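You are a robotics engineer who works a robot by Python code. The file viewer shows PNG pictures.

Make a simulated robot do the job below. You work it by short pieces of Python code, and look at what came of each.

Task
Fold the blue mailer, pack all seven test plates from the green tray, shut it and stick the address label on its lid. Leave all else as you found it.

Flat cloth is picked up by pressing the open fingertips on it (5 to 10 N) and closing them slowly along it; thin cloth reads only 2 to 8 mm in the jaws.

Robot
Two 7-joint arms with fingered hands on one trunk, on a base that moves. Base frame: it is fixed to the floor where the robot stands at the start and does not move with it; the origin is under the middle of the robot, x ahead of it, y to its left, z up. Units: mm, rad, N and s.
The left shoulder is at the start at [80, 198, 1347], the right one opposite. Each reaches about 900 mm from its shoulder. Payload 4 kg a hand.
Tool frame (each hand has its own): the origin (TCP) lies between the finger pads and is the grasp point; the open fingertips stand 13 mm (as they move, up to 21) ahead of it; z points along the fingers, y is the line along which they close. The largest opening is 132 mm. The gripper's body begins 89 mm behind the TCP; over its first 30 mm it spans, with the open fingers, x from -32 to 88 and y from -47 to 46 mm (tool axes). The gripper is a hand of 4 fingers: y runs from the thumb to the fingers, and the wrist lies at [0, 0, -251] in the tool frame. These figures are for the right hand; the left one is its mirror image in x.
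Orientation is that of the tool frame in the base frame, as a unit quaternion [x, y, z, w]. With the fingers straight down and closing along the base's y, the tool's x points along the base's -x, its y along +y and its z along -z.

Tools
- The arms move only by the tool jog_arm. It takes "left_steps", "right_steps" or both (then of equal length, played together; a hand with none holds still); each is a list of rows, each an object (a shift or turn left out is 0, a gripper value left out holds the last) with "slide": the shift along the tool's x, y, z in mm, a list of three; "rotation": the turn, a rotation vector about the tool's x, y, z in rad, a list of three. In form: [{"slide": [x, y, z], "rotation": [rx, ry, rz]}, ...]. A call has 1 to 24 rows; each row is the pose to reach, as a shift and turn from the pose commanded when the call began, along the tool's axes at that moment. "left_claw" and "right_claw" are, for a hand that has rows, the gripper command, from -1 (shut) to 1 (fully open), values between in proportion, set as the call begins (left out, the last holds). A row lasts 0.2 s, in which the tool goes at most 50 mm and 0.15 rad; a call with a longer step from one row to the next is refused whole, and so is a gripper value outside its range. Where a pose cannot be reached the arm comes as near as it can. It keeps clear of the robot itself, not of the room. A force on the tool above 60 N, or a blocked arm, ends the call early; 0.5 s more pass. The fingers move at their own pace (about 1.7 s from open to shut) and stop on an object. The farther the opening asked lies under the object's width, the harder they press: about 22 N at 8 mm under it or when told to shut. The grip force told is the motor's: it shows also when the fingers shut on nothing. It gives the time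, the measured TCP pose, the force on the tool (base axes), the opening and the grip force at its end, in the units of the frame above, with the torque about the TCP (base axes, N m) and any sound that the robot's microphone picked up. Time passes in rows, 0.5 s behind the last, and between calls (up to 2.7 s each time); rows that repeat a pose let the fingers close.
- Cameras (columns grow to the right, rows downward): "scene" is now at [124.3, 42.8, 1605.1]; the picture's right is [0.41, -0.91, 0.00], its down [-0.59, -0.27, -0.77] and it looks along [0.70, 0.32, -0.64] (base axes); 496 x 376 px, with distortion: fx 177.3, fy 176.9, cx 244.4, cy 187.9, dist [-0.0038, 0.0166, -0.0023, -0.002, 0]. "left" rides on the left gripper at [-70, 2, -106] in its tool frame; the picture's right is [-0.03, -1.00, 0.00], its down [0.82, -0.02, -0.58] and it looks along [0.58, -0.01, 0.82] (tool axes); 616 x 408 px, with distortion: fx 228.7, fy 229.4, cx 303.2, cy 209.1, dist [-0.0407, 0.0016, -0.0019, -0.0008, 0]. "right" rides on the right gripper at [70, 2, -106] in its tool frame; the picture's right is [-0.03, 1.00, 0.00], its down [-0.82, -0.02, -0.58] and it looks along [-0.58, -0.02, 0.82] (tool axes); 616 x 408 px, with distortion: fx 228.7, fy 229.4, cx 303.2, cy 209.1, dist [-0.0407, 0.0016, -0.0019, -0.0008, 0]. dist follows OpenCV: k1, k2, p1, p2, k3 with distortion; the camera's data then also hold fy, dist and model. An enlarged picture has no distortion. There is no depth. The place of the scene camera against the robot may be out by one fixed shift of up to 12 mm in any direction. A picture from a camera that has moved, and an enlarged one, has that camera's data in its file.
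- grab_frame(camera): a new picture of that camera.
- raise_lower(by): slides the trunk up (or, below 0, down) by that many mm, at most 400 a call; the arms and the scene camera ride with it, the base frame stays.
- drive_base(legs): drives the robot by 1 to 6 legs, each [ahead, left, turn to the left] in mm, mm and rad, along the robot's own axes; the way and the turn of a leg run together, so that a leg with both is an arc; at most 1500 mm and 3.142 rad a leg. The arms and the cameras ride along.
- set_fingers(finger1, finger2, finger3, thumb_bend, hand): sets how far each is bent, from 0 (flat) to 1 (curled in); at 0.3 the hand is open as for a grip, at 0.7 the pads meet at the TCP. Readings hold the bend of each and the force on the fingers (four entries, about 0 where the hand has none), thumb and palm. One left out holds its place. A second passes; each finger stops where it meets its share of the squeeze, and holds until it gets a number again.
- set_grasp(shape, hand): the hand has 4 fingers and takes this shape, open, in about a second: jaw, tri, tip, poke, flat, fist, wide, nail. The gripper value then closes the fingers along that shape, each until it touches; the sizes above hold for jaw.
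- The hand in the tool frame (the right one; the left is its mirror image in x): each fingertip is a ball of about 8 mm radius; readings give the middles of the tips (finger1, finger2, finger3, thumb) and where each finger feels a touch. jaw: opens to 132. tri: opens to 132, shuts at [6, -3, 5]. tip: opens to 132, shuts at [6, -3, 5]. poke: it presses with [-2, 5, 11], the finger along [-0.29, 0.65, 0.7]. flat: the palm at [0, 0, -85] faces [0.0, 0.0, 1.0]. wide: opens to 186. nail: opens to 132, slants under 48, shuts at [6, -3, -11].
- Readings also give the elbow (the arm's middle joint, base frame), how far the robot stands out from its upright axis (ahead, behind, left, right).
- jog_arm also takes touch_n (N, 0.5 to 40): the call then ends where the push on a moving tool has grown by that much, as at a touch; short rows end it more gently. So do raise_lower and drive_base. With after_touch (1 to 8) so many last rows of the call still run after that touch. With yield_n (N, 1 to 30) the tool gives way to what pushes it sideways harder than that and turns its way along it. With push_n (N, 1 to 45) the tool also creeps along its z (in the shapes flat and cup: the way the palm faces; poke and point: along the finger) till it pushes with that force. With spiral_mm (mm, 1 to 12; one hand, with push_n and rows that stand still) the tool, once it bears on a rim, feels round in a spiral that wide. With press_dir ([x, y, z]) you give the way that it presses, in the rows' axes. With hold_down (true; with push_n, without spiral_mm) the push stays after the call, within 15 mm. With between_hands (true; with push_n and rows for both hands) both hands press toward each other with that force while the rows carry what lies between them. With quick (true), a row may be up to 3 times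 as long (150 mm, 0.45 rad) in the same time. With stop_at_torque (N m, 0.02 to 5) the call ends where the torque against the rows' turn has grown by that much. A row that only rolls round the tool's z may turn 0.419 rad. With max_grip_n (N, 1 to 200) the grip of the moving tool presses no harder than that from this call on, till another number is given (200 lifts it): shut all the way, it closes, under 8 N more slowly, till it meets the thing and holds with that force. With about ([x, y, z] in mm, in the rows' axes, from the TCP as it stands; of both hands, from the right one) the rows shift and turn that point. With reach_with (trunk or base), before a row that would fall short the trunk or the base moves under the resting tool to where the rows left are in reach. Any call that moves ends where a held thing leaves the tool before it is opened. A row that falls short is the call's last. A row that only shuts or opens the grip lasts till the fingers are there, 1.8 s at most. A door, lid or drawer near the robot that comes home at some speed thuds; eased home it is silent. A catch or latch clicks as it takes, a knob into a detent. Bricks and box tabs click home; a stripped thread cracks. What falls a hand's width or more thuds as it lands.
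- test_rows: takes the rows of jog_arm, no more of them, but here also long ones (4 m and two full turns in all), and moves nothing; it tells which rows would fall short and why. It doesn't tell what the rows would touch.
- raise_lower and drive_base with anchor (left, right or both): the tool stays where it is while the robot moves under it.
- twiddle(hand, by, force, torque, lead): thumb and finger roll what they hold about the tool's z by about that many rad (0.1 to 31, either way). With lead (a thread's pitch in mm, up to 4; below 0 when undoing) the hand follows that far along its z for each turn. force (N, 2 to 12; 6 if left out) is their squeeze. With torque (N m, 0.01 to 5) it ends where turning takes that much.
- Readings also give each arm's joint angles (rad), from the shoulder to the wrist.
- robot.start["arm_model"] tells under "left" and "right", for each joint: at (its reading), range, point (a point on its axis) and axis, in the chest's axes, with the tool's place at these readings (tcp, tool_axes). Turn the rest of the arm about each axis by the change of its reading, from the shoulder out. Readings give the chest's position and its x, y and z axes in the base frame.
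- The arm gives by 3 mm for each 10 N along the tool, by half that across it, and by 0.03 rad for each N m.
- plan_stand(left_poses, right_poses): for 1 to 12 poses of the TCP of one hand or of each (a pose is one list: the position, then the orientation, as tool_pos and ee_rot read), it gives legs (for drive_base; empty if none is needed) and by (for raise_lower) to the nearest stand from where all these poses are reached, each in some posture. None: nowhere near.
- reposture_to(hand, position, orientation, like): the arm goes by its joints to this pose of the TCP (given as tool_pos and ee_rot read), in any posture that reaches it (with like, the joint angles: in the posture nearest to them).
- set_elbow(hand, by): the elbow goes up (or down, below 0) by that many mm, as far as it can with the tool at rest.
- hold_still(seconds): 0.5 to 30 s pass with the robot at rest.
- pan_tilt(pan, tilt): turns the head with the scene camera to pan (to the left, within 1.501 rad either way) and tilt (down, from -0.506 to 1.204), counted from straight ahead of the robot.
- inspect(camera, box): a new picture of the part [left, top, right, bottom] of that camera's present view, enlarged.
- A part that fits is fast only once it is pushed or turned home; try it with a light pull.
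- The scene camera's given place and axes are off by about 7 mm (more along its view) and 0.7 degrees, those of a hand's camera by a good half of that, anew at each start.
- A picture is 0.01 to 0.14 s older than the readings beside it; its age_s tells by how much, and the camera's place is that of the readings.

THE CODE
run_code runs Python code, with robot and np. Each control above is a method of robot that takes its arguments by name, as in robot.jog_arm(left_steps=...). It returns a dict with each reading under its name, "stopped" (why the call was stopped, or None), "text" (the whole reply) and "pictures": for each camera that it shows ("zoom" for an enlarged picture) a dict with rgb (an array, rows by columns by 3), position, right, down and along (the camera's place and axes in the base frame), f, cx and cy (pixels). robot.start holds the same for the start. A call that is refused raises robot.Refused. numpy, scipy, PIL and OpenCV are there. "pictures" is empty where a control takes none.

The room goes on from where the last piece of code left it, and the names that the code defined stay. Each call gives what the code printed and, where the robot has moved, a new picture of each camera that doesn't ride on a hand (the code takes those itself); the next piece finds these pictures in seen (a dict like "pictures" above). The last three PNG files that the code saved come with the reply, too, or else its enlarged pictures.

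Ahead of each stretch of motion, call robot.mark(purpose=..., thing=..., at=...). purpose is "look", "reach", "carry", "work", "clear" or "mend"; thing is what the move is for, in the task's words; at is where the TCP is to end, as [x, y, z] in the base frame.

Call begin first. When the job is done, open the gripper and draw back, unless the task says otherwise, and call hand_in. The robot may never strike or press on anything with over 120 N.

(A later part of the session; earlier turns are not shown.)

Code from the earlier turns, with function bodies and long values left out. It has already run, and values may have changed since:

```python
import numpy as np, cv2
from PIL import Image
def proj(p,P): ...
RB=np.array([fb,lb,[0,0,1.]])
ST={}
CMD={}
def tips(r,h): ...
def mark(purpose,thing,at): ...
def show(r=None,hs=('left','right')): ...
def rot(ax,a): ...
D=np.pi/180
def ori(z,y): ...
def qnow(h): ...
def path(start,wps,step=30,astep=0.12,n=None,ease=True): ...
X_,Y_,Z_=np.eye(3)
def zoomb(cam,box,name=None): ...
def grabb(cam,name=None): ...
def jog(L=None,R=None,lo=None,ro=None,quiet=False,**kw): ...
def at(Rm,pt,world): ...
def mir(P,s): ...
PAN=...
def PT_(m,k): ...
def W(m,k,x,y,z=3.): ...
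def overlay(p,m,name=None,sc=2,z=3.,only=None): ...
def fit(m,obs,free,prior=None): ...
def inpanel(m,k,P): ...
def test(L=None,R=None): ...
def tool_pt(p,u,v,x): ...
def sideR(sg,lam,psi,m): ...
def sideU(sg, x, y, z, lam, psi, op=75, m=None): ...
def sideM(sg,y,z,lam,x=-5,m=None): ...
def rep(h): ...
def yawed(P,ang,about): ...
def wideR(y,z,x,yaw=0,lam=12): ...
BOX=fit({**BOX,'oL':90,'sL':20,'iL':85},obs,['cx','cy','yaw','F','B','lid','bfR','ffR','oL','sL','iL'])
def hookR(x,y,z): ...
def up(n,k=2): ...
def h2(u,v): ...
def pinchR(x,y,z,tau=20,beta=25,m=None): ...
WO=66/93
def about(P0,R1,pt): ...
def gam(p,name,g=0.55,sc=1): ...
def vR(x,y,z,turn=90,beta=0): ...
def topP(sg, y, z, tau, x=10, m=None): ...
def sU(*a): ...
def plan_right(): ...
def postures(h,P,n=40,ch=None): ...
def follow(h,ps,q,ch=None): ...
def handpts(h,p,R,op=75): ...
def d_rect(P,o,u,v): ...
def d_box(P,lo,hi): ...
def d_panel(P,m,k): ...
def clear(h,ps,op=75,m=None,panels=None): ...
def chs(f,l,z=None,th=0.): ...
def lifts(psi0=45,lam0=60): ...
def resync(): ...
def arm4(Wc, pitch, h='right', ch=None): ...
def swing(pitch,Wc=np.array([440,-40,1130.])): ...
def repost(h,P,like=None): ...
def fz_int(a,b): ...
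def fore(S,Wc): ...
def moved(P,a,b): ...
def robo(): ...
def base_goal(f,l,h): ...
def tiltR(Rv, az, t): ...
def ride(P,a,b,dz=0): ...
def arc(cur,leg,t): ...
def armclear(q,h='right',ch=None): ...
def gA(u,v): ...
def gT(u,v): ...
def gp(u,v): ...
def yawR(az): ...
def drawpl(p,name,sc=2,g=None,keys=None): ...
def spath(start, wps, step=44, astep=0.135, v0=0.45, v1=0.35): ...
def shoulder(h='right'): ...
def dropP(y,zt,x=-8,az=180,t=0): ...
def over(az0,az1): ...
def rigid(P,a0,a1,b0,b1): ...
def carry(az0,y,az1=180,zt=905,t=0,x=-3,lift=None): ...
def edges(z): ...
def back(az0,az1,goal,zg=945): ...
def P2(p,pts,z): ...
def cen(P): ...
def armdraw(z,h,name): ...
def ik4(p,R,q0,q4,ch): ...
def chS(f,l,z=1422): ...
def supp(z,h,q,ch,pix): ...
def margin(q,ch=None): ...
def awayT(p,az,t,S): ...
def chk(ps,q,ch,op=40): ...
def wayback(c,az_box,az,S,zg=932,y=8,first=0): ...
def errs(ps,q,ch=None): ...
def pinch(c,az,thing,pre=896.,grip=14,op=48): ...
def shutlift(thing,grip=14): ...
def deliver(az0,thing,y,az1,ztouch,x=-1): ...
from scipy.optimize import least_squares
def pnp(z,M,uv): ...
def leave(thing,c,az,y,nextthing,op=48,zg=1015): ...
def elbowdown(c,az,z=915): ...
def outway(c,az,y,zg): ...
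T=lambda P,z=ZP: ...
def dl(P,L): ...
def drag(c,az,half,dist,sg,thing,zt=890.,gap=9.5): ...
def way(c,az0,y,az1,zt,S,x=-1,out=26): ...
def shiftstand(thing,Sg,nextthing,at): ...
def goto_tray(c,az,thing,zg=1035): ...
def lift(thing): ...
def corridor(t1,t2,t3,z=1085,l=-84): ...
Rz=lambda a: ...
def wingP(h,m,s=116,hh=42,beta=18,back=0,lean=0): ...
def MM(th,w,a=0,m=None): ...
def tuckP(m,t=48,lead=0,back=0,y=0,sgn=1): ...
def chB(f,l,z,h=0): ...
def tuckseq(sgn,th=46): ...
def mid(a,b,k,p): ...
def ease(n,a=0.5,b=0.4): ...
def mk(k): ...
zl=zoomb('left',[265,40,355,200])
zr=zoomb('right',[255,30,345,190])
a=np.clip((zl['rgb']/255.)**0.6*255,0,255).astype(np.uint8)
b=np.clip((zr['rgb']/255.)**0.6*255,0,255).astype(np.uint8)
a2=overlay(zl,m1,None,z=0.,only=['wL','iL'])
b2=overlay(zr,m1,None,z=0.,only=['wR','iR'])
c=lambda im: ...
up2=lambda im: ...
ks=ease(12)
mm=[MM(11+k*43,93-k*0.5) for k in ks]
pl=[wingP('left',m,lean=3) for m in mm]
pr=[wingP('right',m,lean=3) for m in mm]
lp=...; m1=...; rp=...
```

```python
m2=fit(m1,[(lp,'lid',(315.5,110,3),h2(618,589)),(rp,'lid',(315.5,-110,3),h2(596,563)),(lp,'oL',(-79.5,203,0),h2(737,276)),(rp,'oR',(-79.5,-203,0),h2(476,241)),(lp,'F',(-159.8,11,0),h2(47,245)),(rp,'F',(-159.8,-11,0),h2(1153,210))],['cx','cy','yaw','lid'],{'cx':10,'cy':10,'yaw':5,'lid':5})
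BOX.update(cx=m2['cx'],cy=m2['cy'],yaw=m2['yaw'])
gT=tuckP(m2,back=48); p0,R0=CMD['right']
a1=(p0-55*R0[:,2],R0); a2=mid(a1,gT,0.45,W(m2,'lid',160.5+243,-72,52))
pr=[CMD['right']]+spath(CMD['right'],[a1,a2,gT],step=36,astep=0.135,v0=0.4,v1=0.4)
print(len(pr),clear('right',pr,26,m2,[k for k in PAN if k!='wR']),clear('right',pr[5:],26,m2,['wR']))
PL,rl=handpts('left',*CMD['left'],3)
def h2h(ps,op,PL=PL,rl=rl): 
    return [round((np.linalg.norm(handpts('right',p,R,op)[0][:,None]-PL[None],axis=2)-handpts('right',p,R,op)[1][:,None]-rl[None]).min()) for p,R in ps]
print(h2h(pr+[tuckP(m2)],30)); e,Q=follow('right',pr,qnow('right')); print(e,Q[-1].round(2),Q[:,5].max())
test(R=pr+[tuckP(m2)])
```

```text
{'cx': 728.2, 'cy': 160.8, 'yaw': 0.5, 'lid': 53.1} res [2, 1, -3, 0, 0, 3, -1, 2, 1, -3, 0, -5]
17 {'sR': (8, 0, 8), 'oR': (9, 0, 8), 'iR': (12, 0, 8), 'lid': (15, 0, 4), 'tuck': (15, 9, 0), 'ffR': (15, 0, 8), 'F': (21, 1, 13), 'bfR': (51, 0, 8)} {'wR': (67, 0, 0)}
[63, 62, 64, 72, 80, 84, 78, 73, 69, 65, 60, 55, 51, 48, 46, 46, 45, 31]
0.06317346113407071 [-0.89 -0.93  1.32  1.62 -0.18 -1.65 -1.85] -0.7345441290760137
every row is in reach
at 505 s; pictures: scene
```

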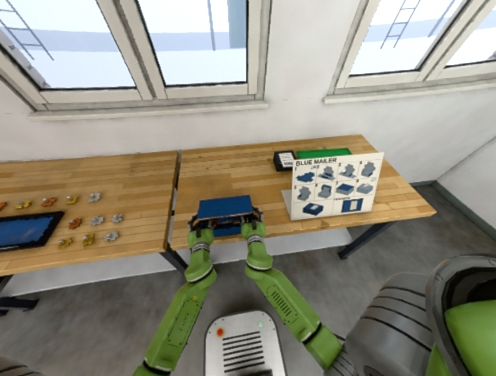

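```python
mark('reach','tuck flap of the mailer lid',tuckP(m2)[0])
jog(R=pr,ro=28); show(hs=['left'])
rp=grabb('right'); overlay(rp,m2,'b.png',only=['F','lid','tuck','wR','wL'],z=1.5)
zs=zoomb('scene',[160,150,300,260]); overlay(zs,m2,'a.png',only=['F','B','sR','sL','lid','tuck'])
```

```text
t 511.1 stopped: None
right p [ 607.7  159.9 1119.7] z [ 0.79  0.01 -0.61] y [-0.61 -0.   -0.79] F [-0.6  0.7 -0.2] open 28.0 grip 0.0 ff [0.0, 0.0, 0.1, 0.0, 0.0, 0.1]
  | left_touch: [[-18.8, 1.9, 5.0], [17.9, 1.1, 4.4], [19.0, -2.5, 4.3], [-17.8, -0.6, 4.9]] | right joints allow a turn about the tool's z of: [4.887, -1.047] | stops so far: 1
t 511.1 stopped: None
left p [688.5 266.7 998.3] z [ 0.95  0.06 -0.31] y [ 0.07 -1.    0.02] F [-1.6 -0.4  1.8] open 0.0 grip 8.5 ff [8.7, 8.9, 6.5, 0.0, 10.6, 0.0]
  | left_touch: [[-18.8, 1.9, 5.0], [17.9, 1.1, 4.4], [19.0, -2.5, 4.3], [-17.8, -0.6, 4.9]] | right joints allow a turn about the tool's z of: [4.887, -1.047] | stops so far: 1
at 511 s; pictures: scene, b.png, a.png
```

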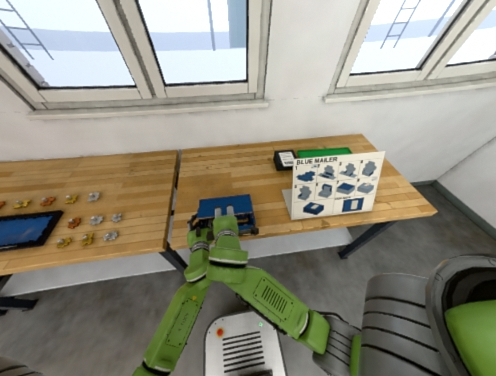

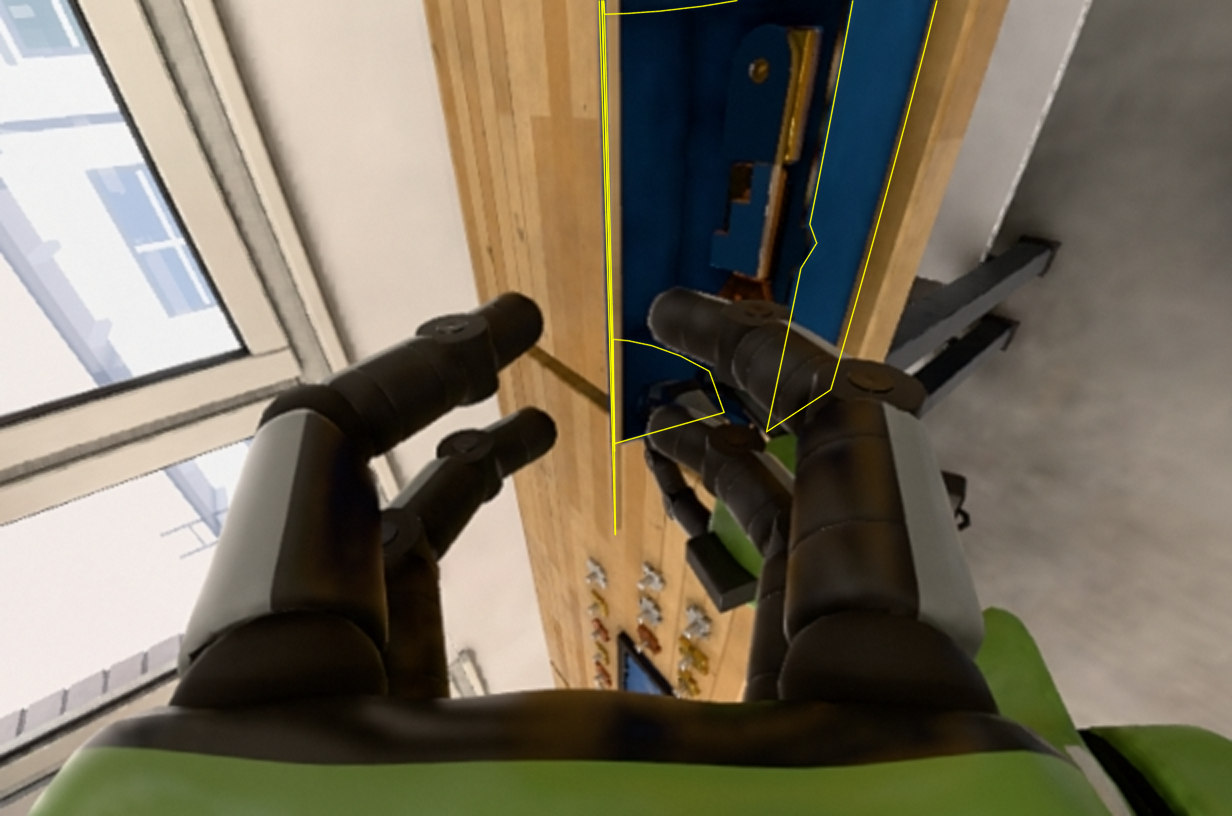

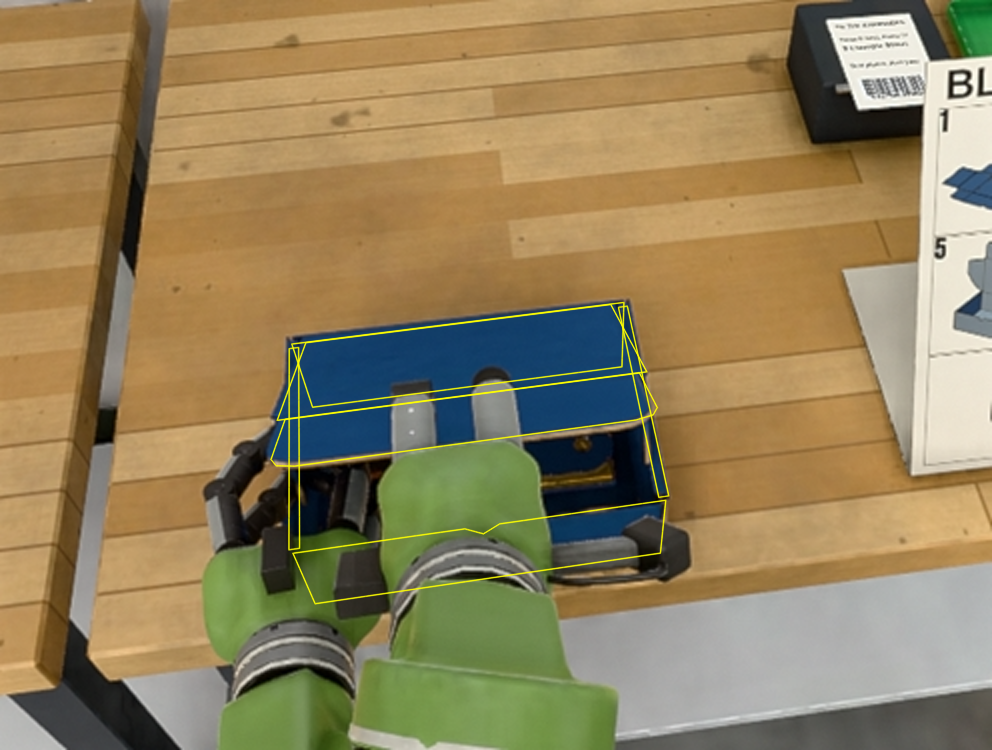

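```python
m2={**m2,'cx':729.5,'lid':m2['lid']+0.5}; BOX['cx']=729.5
th0=m2['lid']-1; print(th0)
g=tuckP(m2)
jog(R=path(CMD['right'],[g],step=16),quiet=True)
jog(R=[g]*3,ro=0,max_grip_n=14)
print([inpanel(m2,'tuck',t).tolist() for t in tips(ST,'right')])
p0,R0=CMD['left']
def pressP(th,s=125,y=50,pitch=12,gap=0,m=None):
    mm=MM(th,88,0,m); Rl,tl=PT_(mm,'lid'); c=W(mm,'lid',160.5+s,y,-8.5-gap)
    R=rot(Z_,mm['yaw']*D)@rot(Y_,-pitch*D)@ori(-Z_,[0,-1,0]); return at(R,[-18,0,5],c)
wait=(np.array([640,365,1085.]),rot(Y_,-45*D)@ori(-Z_,[0,-1,0]))
b1=(p0-45*R0[:,2],R0); b2=(p0-75*R0[:,2]+np.array([0,70,15.]),rot(Y_,6*D)@R0)
pl=[CMD['left']]+spath(CMD['left'],[b1,b2,wait],step=36,v0=0.4,v1=0.4)
print(len(pl),clear('left',pl,24,m2,[k for k in PAN if k!='wL']),clear('left',pl[4:],24,m2,['wL']))
def hh(pl,pr,ol,or_):
    n=max(len(pl),len(pr)); pl=pl+[pl[-1]]*(n-len(pl)); pr=pr+[pr[-1]]*(n-len(pr)); o=[]
    for a,b in zip(pl,pr):
        A_,ra=handpts('left',*a,ol); B_,rb=handpts('right',*b,or_); o.append(round((np.linalg.norm(A_[:,None]-B_[None],axis=2)-ra[:,None]-rb[None]).min()))
    return o
print(hh(pl,[g],24,3))
if not ST['stopped'] and min(ST['right_finger forces'][:3])>2 and test(L=pl):
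    mark('clear','wings of the mailer lid',pl[-1][0]); jog(L=pl,lo=24*WO); show(hs=['right'])
    zs=zoomb('scene',[160,150,300,260]); overlay(zs,m2,'a.png',only=['F','B','sR','sL','lid','tuck'])
    lp=grabb('left'); overlay(lp,{**m2,'wL':88},'b.png',only=['F','lid','tuck','wL','sL'],z=0.)
```

```text
52.62833099024508
t 514.9 stopped: None
right p [ 646.6  159.4 1089.3] z [ 0.79  0.01 -0.61] y [-0.61  0.   -0.79] F [ 0.4 -1.6  0.1] open 1.2 grip 13.8 ff [12.5, 10.6, 12.0, 0.1, 9.7, 0.0]
  | left_mean force: [-1.04, -1.38, 2.44] | left_touch: [[-18.8, 2.6, 4.7], [16.9, 1.4, 5.3], [18.8, -1.7, 4.9], [-18.6, -0.5, 5.1]] | right_mean force: [-0.05, 0.03, -0.12] | right_touch: [[18.3, 2.9, 4.7], [-18.1, 3.2, 4.5], [-18.1, 0.6, 4.0], [17.8, -0.1, 3.7]] | right joints allow a turn about the tool's z of: [4.887, -1.047] | stops so far: 1
[[363.1, -19.0, 7.8], [364.3, 17.5, 7.7], [362.6, 17.5, -5.2], [363.9, -18.8, -4.7]]
9 {'sL': (8, 0, 0), 'oL': (9, 0, 0), 'iL': (12, 0, 0), 'ffL': (15, 0, 0), 'lid': (16, 0, 12), 'F': (21, 1, 5), 'tuck': (25, 0, 13), 'bfL': (54, 0, 0)} {'wL': (57, 0, 12)}
[37, 33, 27, 38, 66, 76, 79, 87, 92]
every row is in reach
t 518.2 stopped: None
left p [ 641.6  367.2 1083.6] z [ 0.71 -0.   -0.71] y [-0.01 -1.   -0.  ] F [-0.8  0.4 -0.9] open 23.5 grip 0.0 ff [0.1, 0.0, 0.0, 0.0, 0.1, 0.0]
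  | right_touch: [[18.3, 3.6, 5.7], [-17.8, 3.1, 4.1], [-17.4, -0.2, 4.7], [17.5, 0.3, 3.9]] | left joints allow a turn about the tool's z of: [1.92, -4.189] | stops so far: 1
t 518.2 stopped: None
right p [ 646.4  159.4 1089.8] z [ 0.79  0.01 -0.61] y [-0.61  0.   -0.79] F [ 1.7 -1.4 -0.6] open 1.2 grip 14.0 ff [12.3, 10.3, 12.8, 0.0, 10.4, 0.0]
  | right_touch: [[18.3, 3.6, 5.7], [-17.8, 3.1, 4.1], [-17.4, -0.2, 4.7], [17.5, 0.3, 3.9]] | left joints allow a turn about the tool's z of: [1.92, -4.189] | stops so far: 1
at 518 s; pictures: scene, a.png, b.png
```

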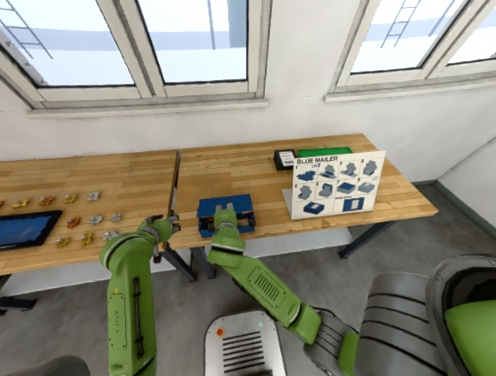

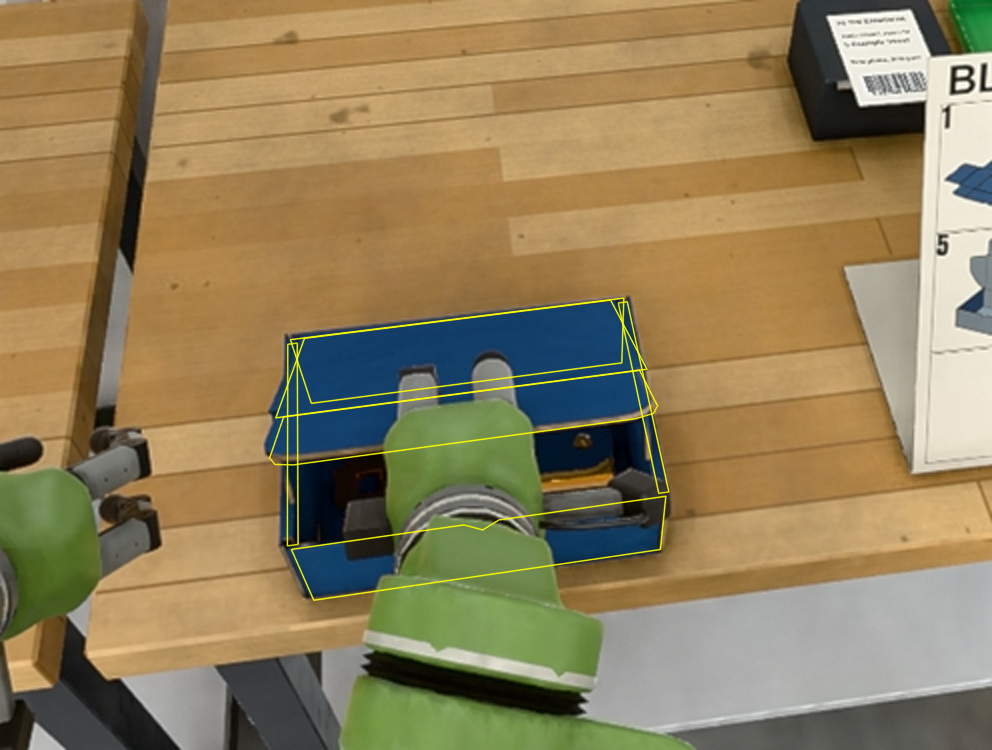

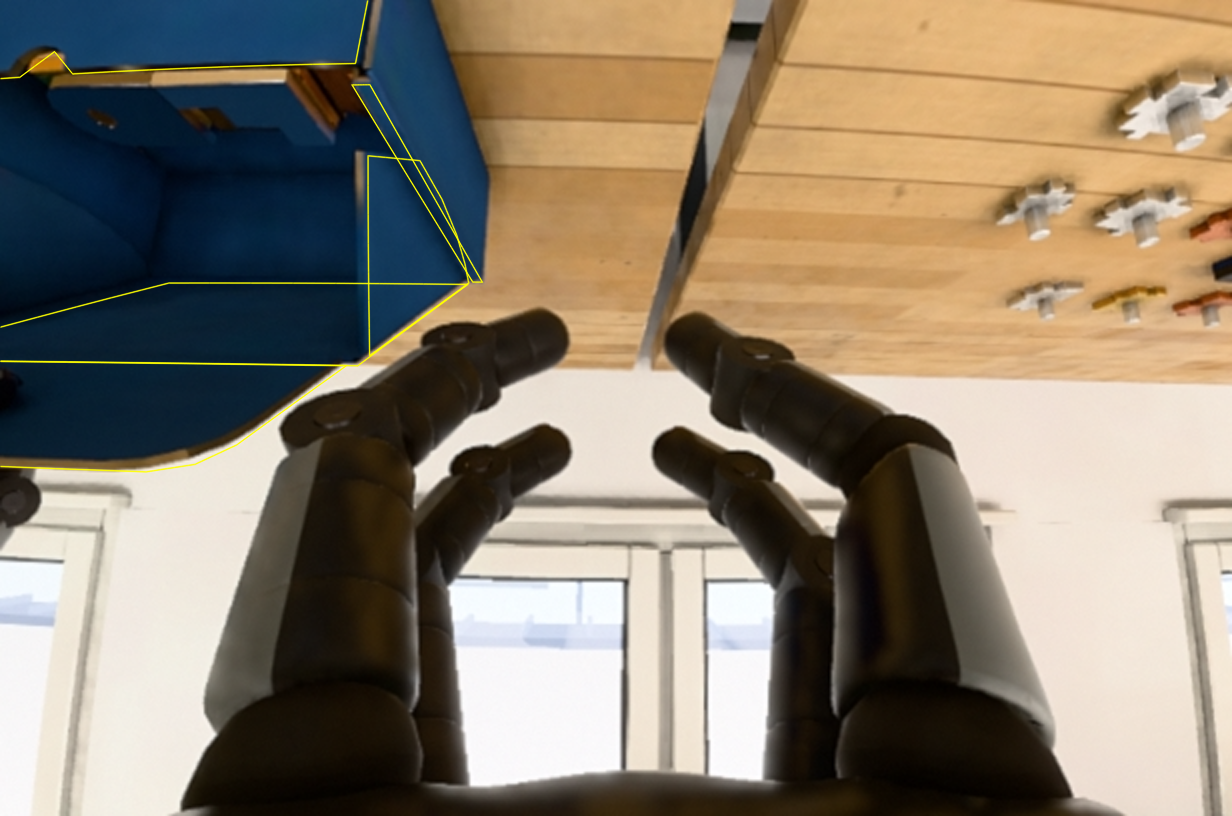

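```python
def tk(k):
    th=np.interp(k,[0,0.15,0.6,1],[th0,th0-0.5,45.5,44.5]); a=np.interp(k,[0,0.12,0.25,1],[0,2,12,82]); ld=np.interp(k,[0,0.14,0.38,0.62,1],[0,11,12,3,-13])
    return MM(th,88,a),ld
ks=ease(16); pr=[tuckP(tk(k)[0],lead=tk(k)[1]) for k in ks]
print([round(np.degrees(np.arctan2(R[0,2],-R[2,2]))) for p,R in pr])
print(clear('right',pr[-1:],3,tk(1)[0],[k for k in PAN if k!='tuck']))
e,Q=follow('right',pr,qnow('right')); print(e,Q[-1].round(2),Q[:,5].max())
if test(R=pr):
    mark('work','tuck flap of the mailer lid',pr[-1][0])
    jog(R=pr[:8]); print(ST['right_moment'])
    m3=tk(ks[7])[0]; lp=grabb('left'); overlay(lp,m3,'a.png',only=['F','lid','tuck','wL','sL'],z=0.)
    rp=grabb('right'); overlay(rp,m3,'b.png',only=['F','lid','tuck'],z=1.5); print(m3['lid']-1,m3['tuck'])
```

```text
[56, 61, 68, 73, 78, 84, 87, 90, 93, 96, 100, 103, 106, 110, 112, 114]
{'F': (9, 0, 14), 'lid': (37, 0, 0)}
0.08825793733631387 [-0.84 -0.24  0.19  1.28 -1.91 -1.3  -0.53] -1.0958362593966762
every row is in reach
t 520.3 stopped: None
right p [ 641.7  159.4 1074.7] z [ 1.    0.01 -0.  ] y [-0.  0. -1.] F [-3.1 -2.2  1.4] open 1.1 grip 13.7 ff [14.7, 12.1, 13.7, 0.0, 13.2, 0.1]
  | right_touch: [[17.8, 3.7, 8.2], [-18.4, 3.3, 6.9], [-18.7, -1.9, 2.8], [18.4, -2.3, 3.6]] | right joints allow a turn about the tool's z of: [4.363, -1.745] | stops so far: 1
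[-0.05, 0.19, -0.05]
46.89597834250611 35.821138211382106
at 520 s; pictures: scene, a.png, b.png
```

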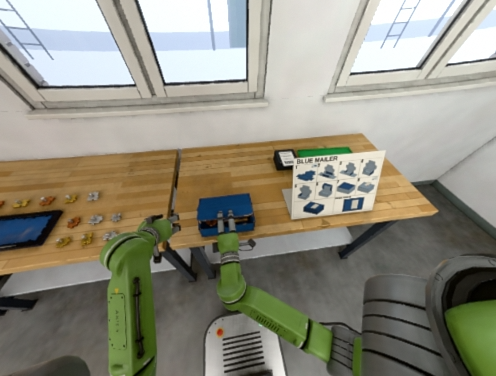

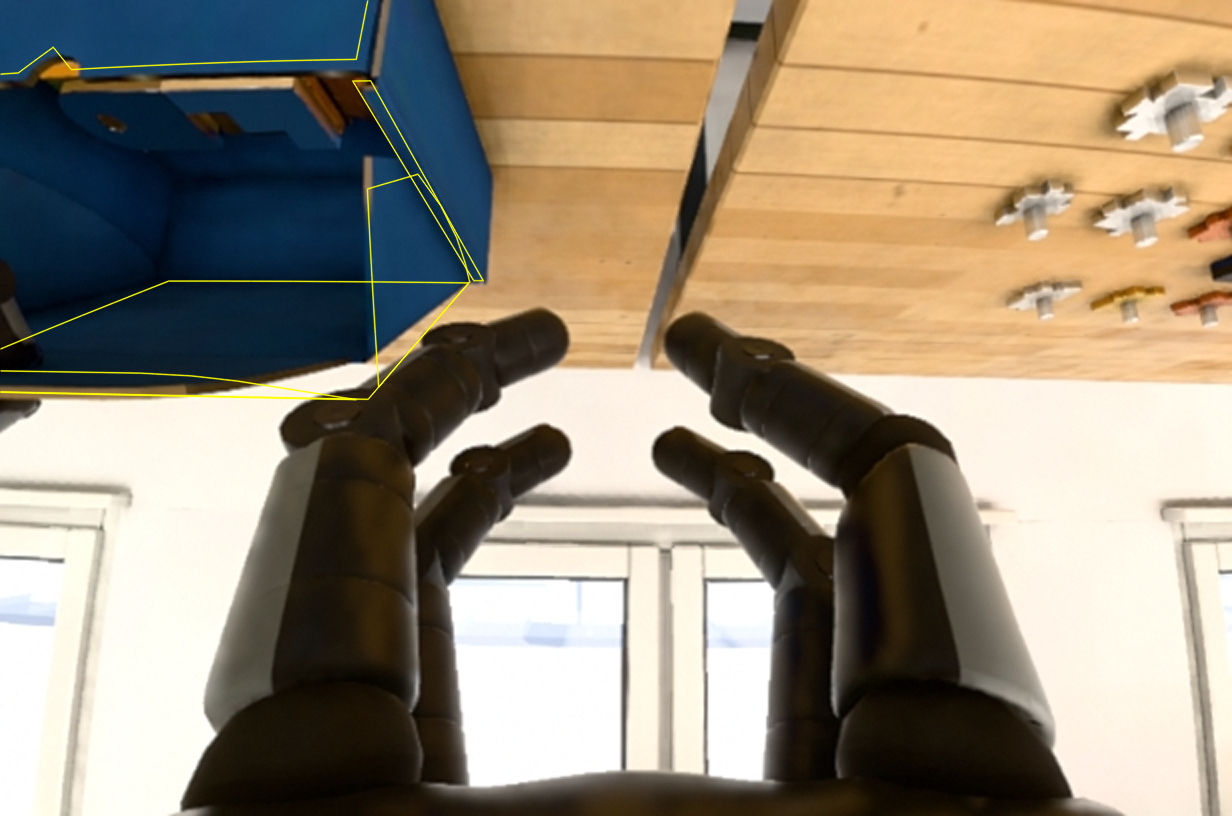

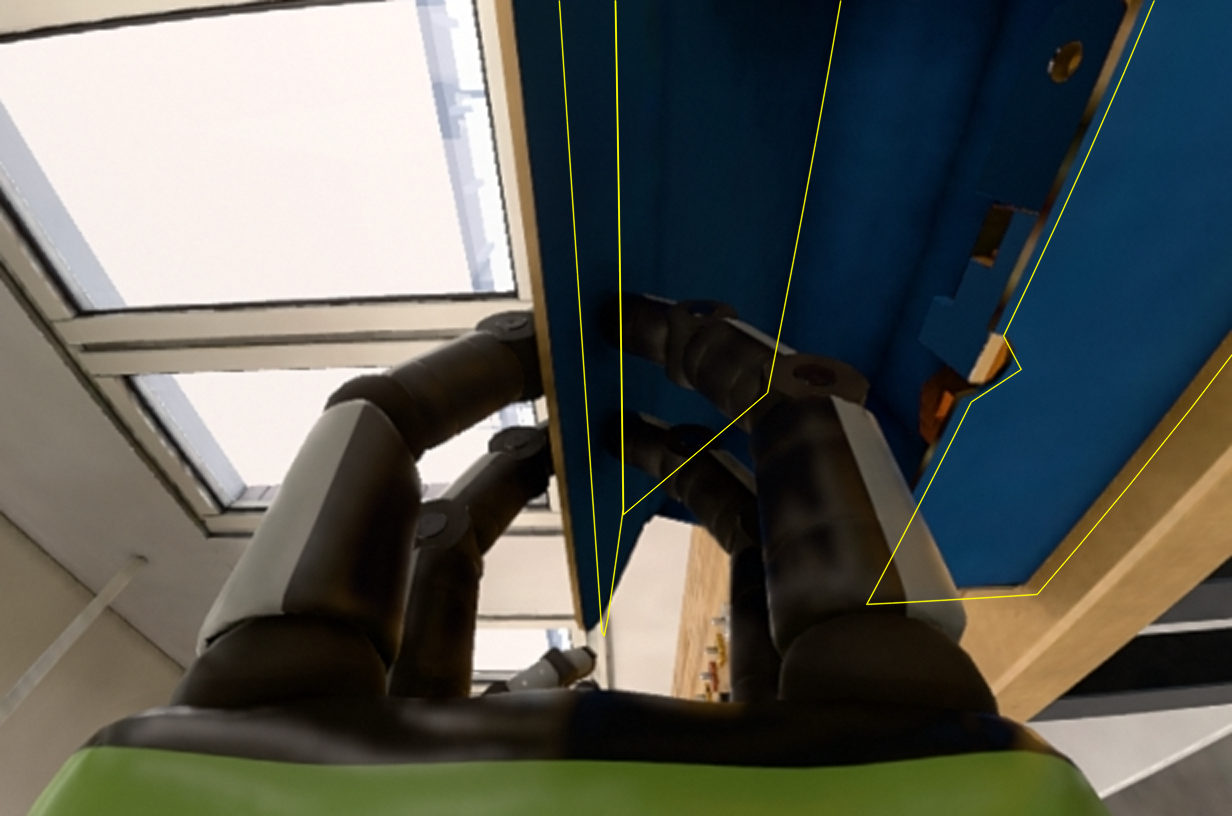

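```python
def fit2(m,obs,lines,free,prior):
    def mk_(x): return {**m,**dict(zip(free,x))}
    def res(x):
        mm=mk_(x); o=[]
        for p,k,xy,uv in obs: o+=list(proj(p,W(mm,k,*xy))[0]-uv)
        for p,k,a,b,uv in lines:
            P=proj(p,np.linspace(W(mm,k,*a),W(mm,k,*b),60)); i=min(np.argmin(np.linalg.norm(P-uv,axis=1)),58); e=P[i+1]-P[i]; e/=np.linalg.norm(e); d=uv-P[i]; o.append(d[0]*e[1]-d[1]*e[0])
        o+=[(mm[k]-m[k])/prior.get(k,30.) for k in free]; return np.array(o)
    s=least_squares(res,[m[k] for k in free],loss='soft_l1',f_scale=2)
    print({k:round(float(v),1) for k,v in zip(free,s.x)},'res',s.fun[:2*len(obs)+len(lines)].round(0).astype(int).tolist()); return mk_(s.x)
m3=fit2(MM(52,88,18),[(lp,'lid',(315.5,110,1.5),h2(367,361)),(lp,'oL',(-79.5,203,0),h2(379,79)),(lp,'oL',(79.5,203,0),h2(487,283)),(lp,'oL',(79.5,120,0),h2(492,178)),(lp,'F',(-159.8,11,0),h2(80,80))],
   [(rp,'tuck',(390,-90,3),(390,90,3),h2(549,330)),(rp,'tuck',(390,-90,3),(390,90,3),h2(515,30)),(lp,'tuck',(390,-90,3),(390,90,3),h2(100,387)),(rp,'F',(-159.8,-100,0),(-159.8,100,0),h2(1072,150)),(rp,'F',(-159.8,-100,0),(-159.8,100,0),h2(928,470))],
   ['cx','cy','yaw','lid','tuck'],{'cx':10,'cy':10,'yaw':5,'lid':10,'tuck':20})
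print([inpanel(m3,'tuck',t).tolist() for t in tips(ST,'right')])
overlay(lp,m3,'a.png',only=['F','lid','tuck','wL','sL'],z=0.); overlay(rp,m3,'b.png',only=['F','lid','tuck'],z=1.5)
```

```text
{'cx': 734.0, 'cy': 161.2, 'yaw': 0.9, 'lid': 53.9, 'tuck': 13.4} res [-1, 0, -2, 1, 1, 1, 2, 0, 1, 0, 0, -1, 2, -2, -1]
[[361.6, -18.4, 9.3], [363.0, 17.6, 9.9], [366.9, 17.4, -4.6], [367.1, -19.3, -4.1]]
at 520 s; pictures: a.png, b.png
```

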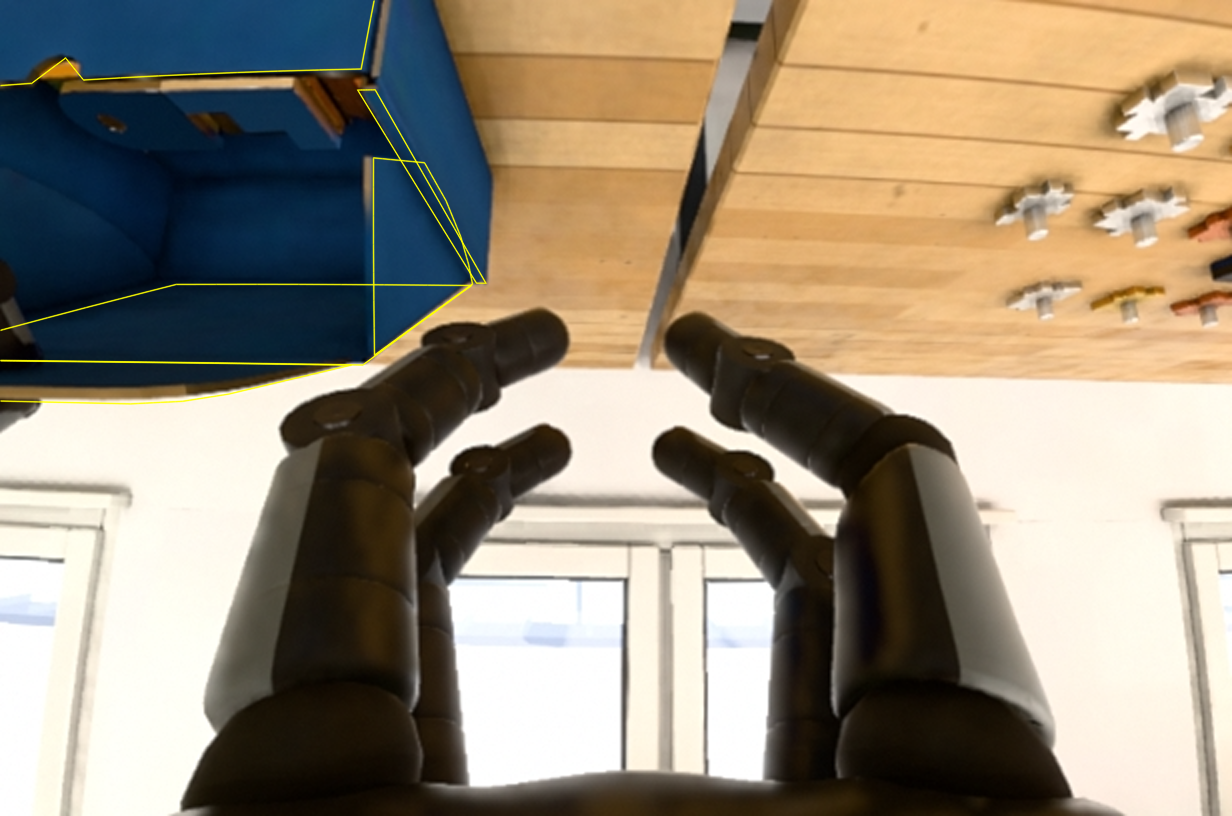

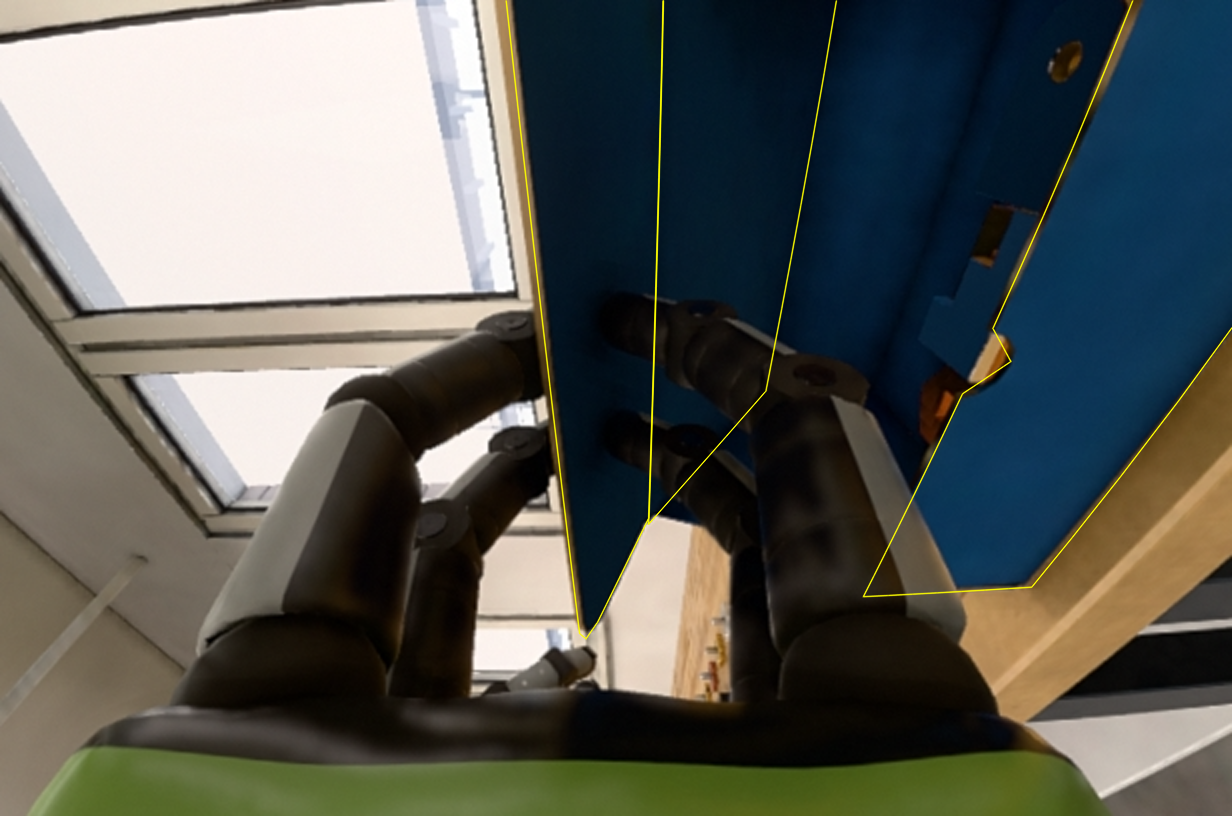

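```python
BOX.update(cx=m3['cx'],cy=m3['cy'],yaw=m3['yaw']); th=m3['lid']-1
SP,YP=48,28
g=pressP(th,SP,YP,pitch=12,gap=12)
pl=spath(CMD['left'],[mid(CMD['left'],g,0.6,[748,315,1078]),(g[0]+np.array([6,25,32.]),g[1]),g],step=36,v0=0.5,v1=0.35)
print(len(pl),clear('left',pl,10,m3),hh(pl,[CMD['right']],10,3)); e,Q=follow('left',pl,qnow('left')); print(e,Q[-1].round(2))
if test(L=pl):
    mark('reach','mailer lid',pressP(th,SP,YP)[0])
    jog(L=pl,lo=4*WO)
    jog(L=path(CMD['left'],[pressP(th,SP,YP,gap=-6)],step=4,ease=False),touch_n=2.0)
    print([inpanel(m3,'lid',t).tolist() for t in tips(ST,'left')]); show(hs=['right'])
    zs=zoomb('scene',[160,150,300,260]); overlay(zs,m3,'a.png',only=['F','B','sR','sL','lid','tuck'])
```

```text
10 {'lid': (12, 9, 0), 'tuck': (33, 9, 16), 'wL': (38, 4, 4), 'B': (44, 9, 4), 'sL': (77, 9, 0), 'iL': (77, 9, 0)} [110, 105, 95, 90, 91, 87, 75, 65, 48, 41]
0.16162165296143707 [-0.32  0.35  0.88  0.57  0.57 -1.95 -0.61]
every row is in reach
t 523.3 stopped: None
left p [ 808.2  191.4 1015.8] z [ 0.21  0.   -0.98] y [ 0.01 -1.   -0.  ] F [ 0.7 -0.6 -0.3] open 4.4 grip 0.2 ff [0.0, 0.1, 0.1, 0.0, 0.1, 0.0]
  | right_touch: [[17.8, 3.1, 7.6], [-18.5, 3.1, 7.2], [-18.2, -2.6, 2.8], [19.4, -1.9, 2.9]] | left joints allow a turn about the tool's z of: [2.443, -3.665] | stops so far: 1
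t 524.8 stopped: stopped in row 5 (left hand): the force on the tool changed by as much as was asked; the commanded pose now lies on the row's line, as far along as the tool got
left p [ 802.   191.5 1006.9] z [ 0.21  0.   -0.98] y [ 0.01 -1.   -0.  ] F [ 0.5 -0.   0.1] open 4.4 grip 0.1 ff [0.1, 0.0, 0.0, 0.0, 0.0, 0.1]
  | right_touch: [[18.0, 4.2, 7.6], [-18.8, 2.1, 7.2], [-17.9, -1.3, 2.9], [18.6, -2.1, 2.2]] | left joints allow a turn about the tool's z of: [2.443, -3.665] | stops so far: 1 | stopped in row 5 (left hand): the force on the tool changed by as much as was asked; the commanded pose now lies on the row's line, as far along as the tool got
[[204.9, 18.8, -9.8], [182.5, 19.2, -37.5], [182.1, 39.7, -37.2], [205.1, 39.4, -9.8]]
t 524.8 stopped: stopped in row 5 (left hand): the force on the tool changed by as much as was asked; the commanded pose now lies on the row's line, as far along as the tool got
right p [ 642.4  159.3 1075. ] z [ 1.    0.01 -0.  ] y [-0.    0.01 -1.  ] F [-1.8  0.6  1.1] open 1.5 grip 14.2 ff [16.5, 11.9, 14.6, 0.0, 13.9, 0.0]
  | right_touch: [[18.0, 4.2, 7.6], [-18.8, 2.1, 7.2], [-17.9, -1.3, 2.9], [18.6, -2.1, 2.2]] | left joints allow a turn about the tool's z of: [2.443, -3.665] | stops so far: 1 | stopped in row 5 (left hand): the force on the tool changed by as much as was asked; the commanded pose now lies on the row's line, as far along as the tool got
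at 525 s; pictures: scene, a.png
```

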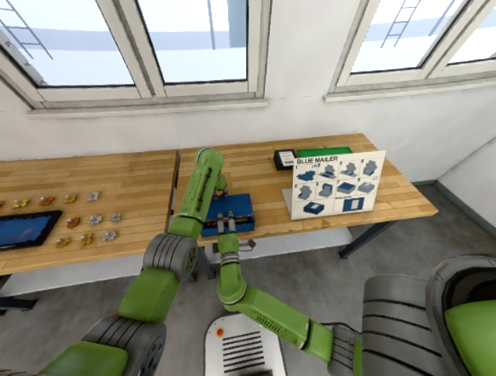

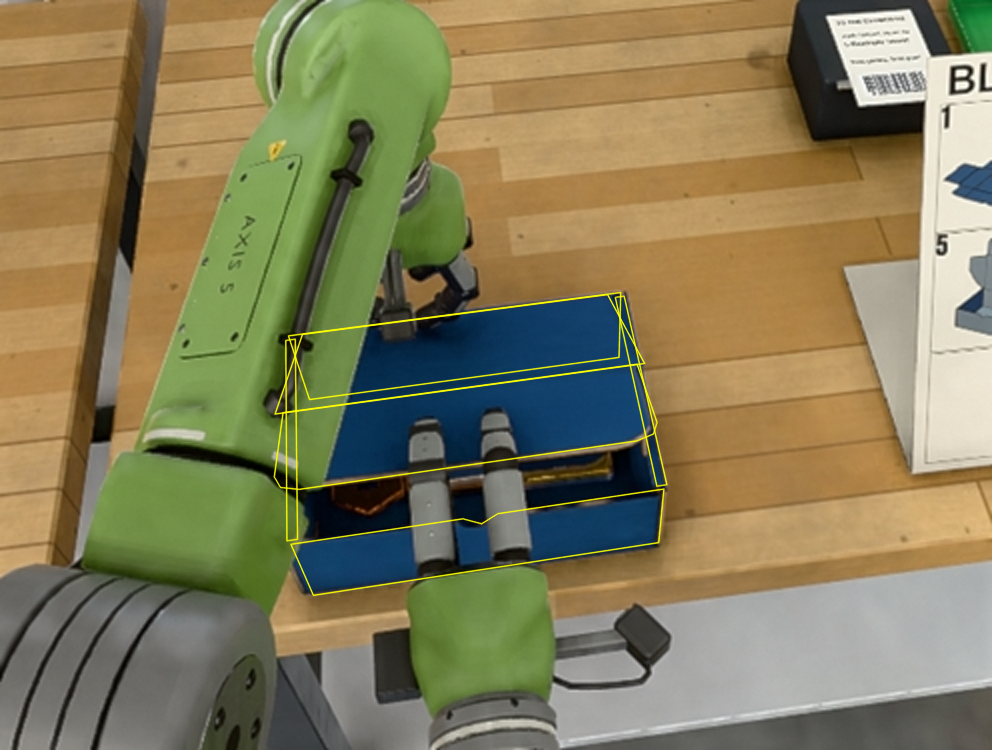

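```python
def tseq(a0,a1,l0,l1,t0,t1,n): 
    return [(MM(t0+k*(t1-t0),88,a0+k*(a1-a0)),l0+k*(l1-l0)) for k in ease(n)]
sq=tseq(13.4,50,23.7,22,52.9,53.3,8); pr=[tuckP(m,t=49,lead=ld) for m,ld in sq]
print(pr[0][0].round(1),CMD['right'][0].round(1),tuckP(m3,t=49,lead=23.7)[0].round(1))
print(clear('right',pr[-1:],3,sq[-1][0],[k for k in PAN if k!='tuck']))
if test(R=pr):
    mark('work','tuck flap of the mailer lid',pr[-1][0])
    jog(R=pr); show(hs=['left']); print(RB@np.array(ST['right_moment']))
    m4=sq[-1][0]; rp=grabb('right'); overlay(rp,m4,'b.png',only=['F','lid','tuck'],z=1.5)
    zs=zoomb('scene',[160,150,300,260]); overlay(zs,m4,'a.png',only=['F','B','sR','sL','lid','tuck'])
```

```text
[ 640.5  159.8 1072.9] [ 644.6  160.1 1074.3] [ 641.4  159.8 1075.4]
{'F': (15, 0, 6), 'lid': (37, 0, 12), 'bench': (78, 0, 6), 'base': (79, 0, 6)}
every row is in reach
t 526.9 stopped: None
right p [ 637.1  159.3 1041. ] z [0.82 0.01 0.58] y [ 0.58  0.01 -0.82] F [-3.3 -2.2  0. ] open 1.7 grip 14.0 ff [15.5, 11.8, 14.6, 0.1, 14.0, 0.0]
  | right_touch: [[18.4, 3.2, 8.3], [-19.1, 3.7, 8.2], [-17.2, -0.6, 3.1], [18.3, -1.4, 2.0]] | right joints allow a turn about the tool's z of: [3.142, -2.793] | stops so far: 1
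t 526.9 stopped: None
left p [ 803.5  190.5 1007.5] z [ 0.21  0.   -0.98] y [ 0.01 -1.   -0.  ] F [-0.6 -0.5  0.2] open 4.4 grip 0.2 ff [0.0, 0.0, 0.0, 0.0, 0.0, 0.0]
  | right_touch: [[18.4, 3.2, 8.3], [-19.1, 3.7, 8.2], [-17.2, -0.6, 3.1], [18.3, -1.4, 2.0]] | right joints allow a turn about the tool's z of: [3.142, -2.793] | stops so far: 1
[ 0.03833107  0.20256043 -0.04      ]
at 527 s; pictures: scene, b.png, a.png
```

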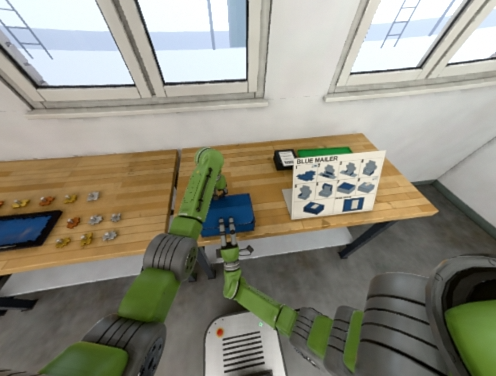

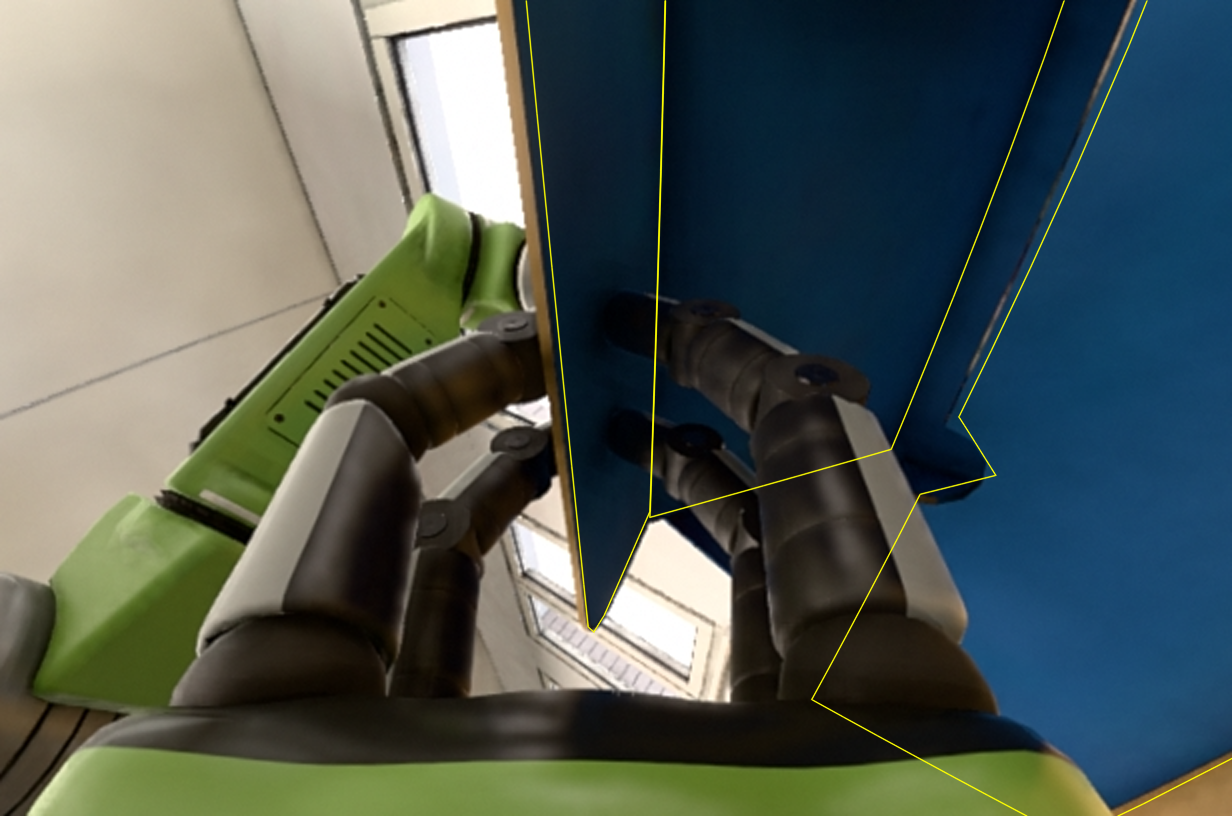

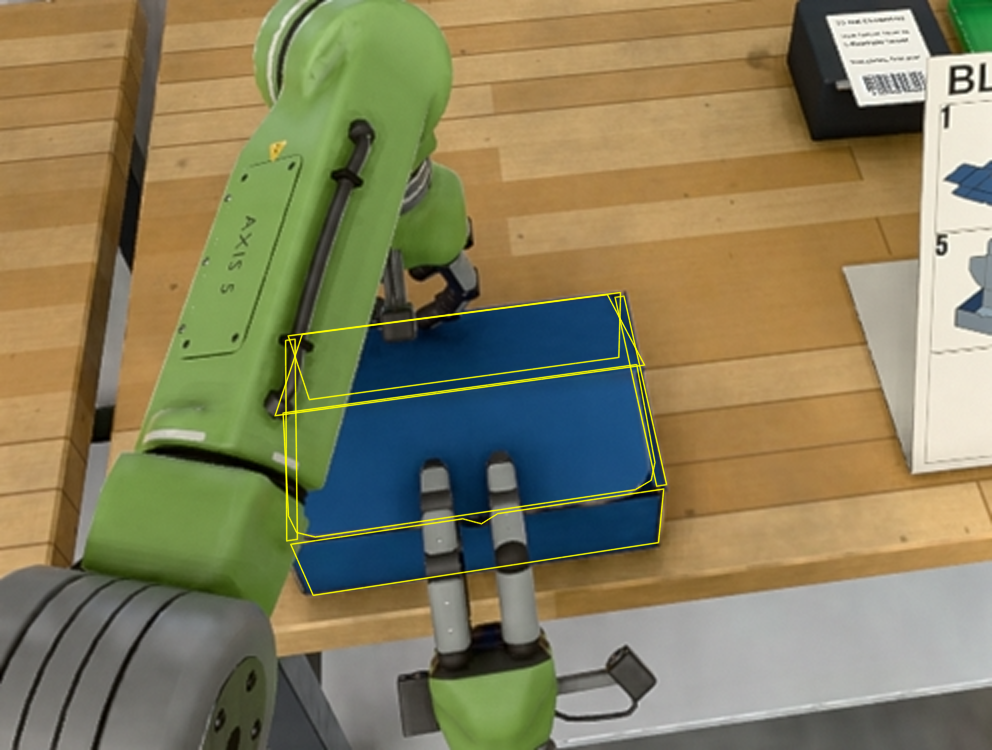

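```python
def fingpts(p,R,op):
    o=op/2+8; k=max(52,o+8); J=np.array([(o,5),(o+7,-18),(k,-52),(32,-92)],float); L=[]
    for a,b,ra,rb in ((J[0],J[1],8,9),(J[1],J[2],9,11),(J[2],J[3],11,13)):
        for t in np.linspace(0,1,7):
            for x in (-18,18):
                for sy in (-1,1): y,z=a+t*(b-a); L.append((x,sy*y,z,ra+t*(rb-ra)))
    L=np.array(L); return L[:,:3]@R.T+p,L[:,3]
def fc(P,op,m,ks=('F',)):
    X,r_=fingpts(*P,op); return [round(float((d_panel(X,m,k)-r_).min()),1) for k in ks]
for a,ld in ((60,8),(70,-6),(80,-18),(85,-22),(90,-22),(95,-22)):
    m=MM(53.3,88,a); P=tuckP(m,t=49,lead=ld); print(a,ld,'pitch',53.3+a+ld,fc(P,3,m),fc(P,25,m),P[0].round())
```

```text
60 8 pitch 121.3 [16.4] [15.1] [ 641.  160. 1033.]
70 -6 pitch 117.3 [15.7] [13.0] [ 645.  160. 1026.]
80 -18 pitch 115.30000000000001 [10.8] [7.1] [ 650.  160. 1019.]
85 -22 pitch 116.30000000000001 [6.4] [2.3] [ 654.  160. 1016.]
90 -22 pitch 121.30000000000001 [-2.3] [-6.2] [ 657.  160. 1013.]
95 -22 pitch 126.30000000000001 [-10.3] [-10.7] [ 661.  160. 1010.]
at 527 s; pictures: none, as the robot has not moved
```

```python
sq=tseq(50,82,22,-20,53.3,53.6,8); pr=[tuckP(m,t=49,lead=ld) for m,ld in sq]
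print([fc(P,3,m)[0] for P,(m,ld) in zip(pr,sq)])
jog(R=pr); show(hs=['left']); print(RB@np.array(ST['right_moment']))
m4=sq[-1][0]; rp=grabb('right'); overlay(rp,m4,'a.png',only=['F','lid','tuck'],z=1.5)
if not ST['stopped']:
    sq=tseq(82,56,-20,-3,53.6,53.6,5); pr=[tuckP(m,t=50,lead=ld) for m,ld in sq]
    mark('clear','tuck flap of the mailer lid',pr[-1][0])
    jog(R=pr,ro=24); m5=sq[-1][0]; rp=grabb('right'); overlay(rp,m5,'b.png',only=['F','lid','tuck'],z=1.5)
```

```text
[15.0, 15.2, 15.0, 14.3, 13.1, 11.2, 10.0, 9.3]
t 529.0 stopped: None
right p [ 648.4  160.3 1018.1] z [0.9  0.01 0.44] y [ 0.44  0.02 -0.9 ] F [-5.2 -1.7  2.7] open 2.5 grip 14.1 ff [10.8, 9.7, 12.7, 0.0, 13.1, 0.0]
  | right_touch: [[17.7, 3.9, 3.9], [-19.3, 4.7, 4.6], [-17.3, 1.9, 4.3], [18.8, 0.9, 4.9]] | right joints allow a turn about the tool's z of: [3.316, -2.618] | stops so far: 1
t 529.0 stopped: None
left p [ 803.1  190.4 1007.8] z [ 0.21  0.   -0.98] y [ 0.01 -1.   -0.  ] F [ 0.3 -0.5 -0.6] open 4.4 grip 0.0 ff [0.1, 0.1, 0.1, 0.0, 0.0, 0.0]
  | right_touch: [[17.7, 3.9, 3.9], [-19.3, 4.7, 4.6], [-17.3, 1.9, 4.3], [18.8, 0.9, 4.9]] | right joints allow a turn about the tool's z of: [3.316, -2.618] | stops so far: 1
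[ 0.00141509 -0.04469897 -0.02      ]
t 530.4 stopped: None
right p [ 636.2  160.7 1035.4] z [0.96 0.01 0.29] y [ 0.29  0.01 -0.96] F [ 0.3 -0.8 -0.1] open 26.0 grip 0.0 ff [0.1, 0.1, 0.0, 0.0, 0.0, 0.0]
  | left_touch: [[-22.6, 9.2, 15.0], -, -, -] | right joints allow a turn about the tool's z of: [3.665, -2.443] | stops so far: 1
at 530 s; pictures: scene, a.png, b.png
```

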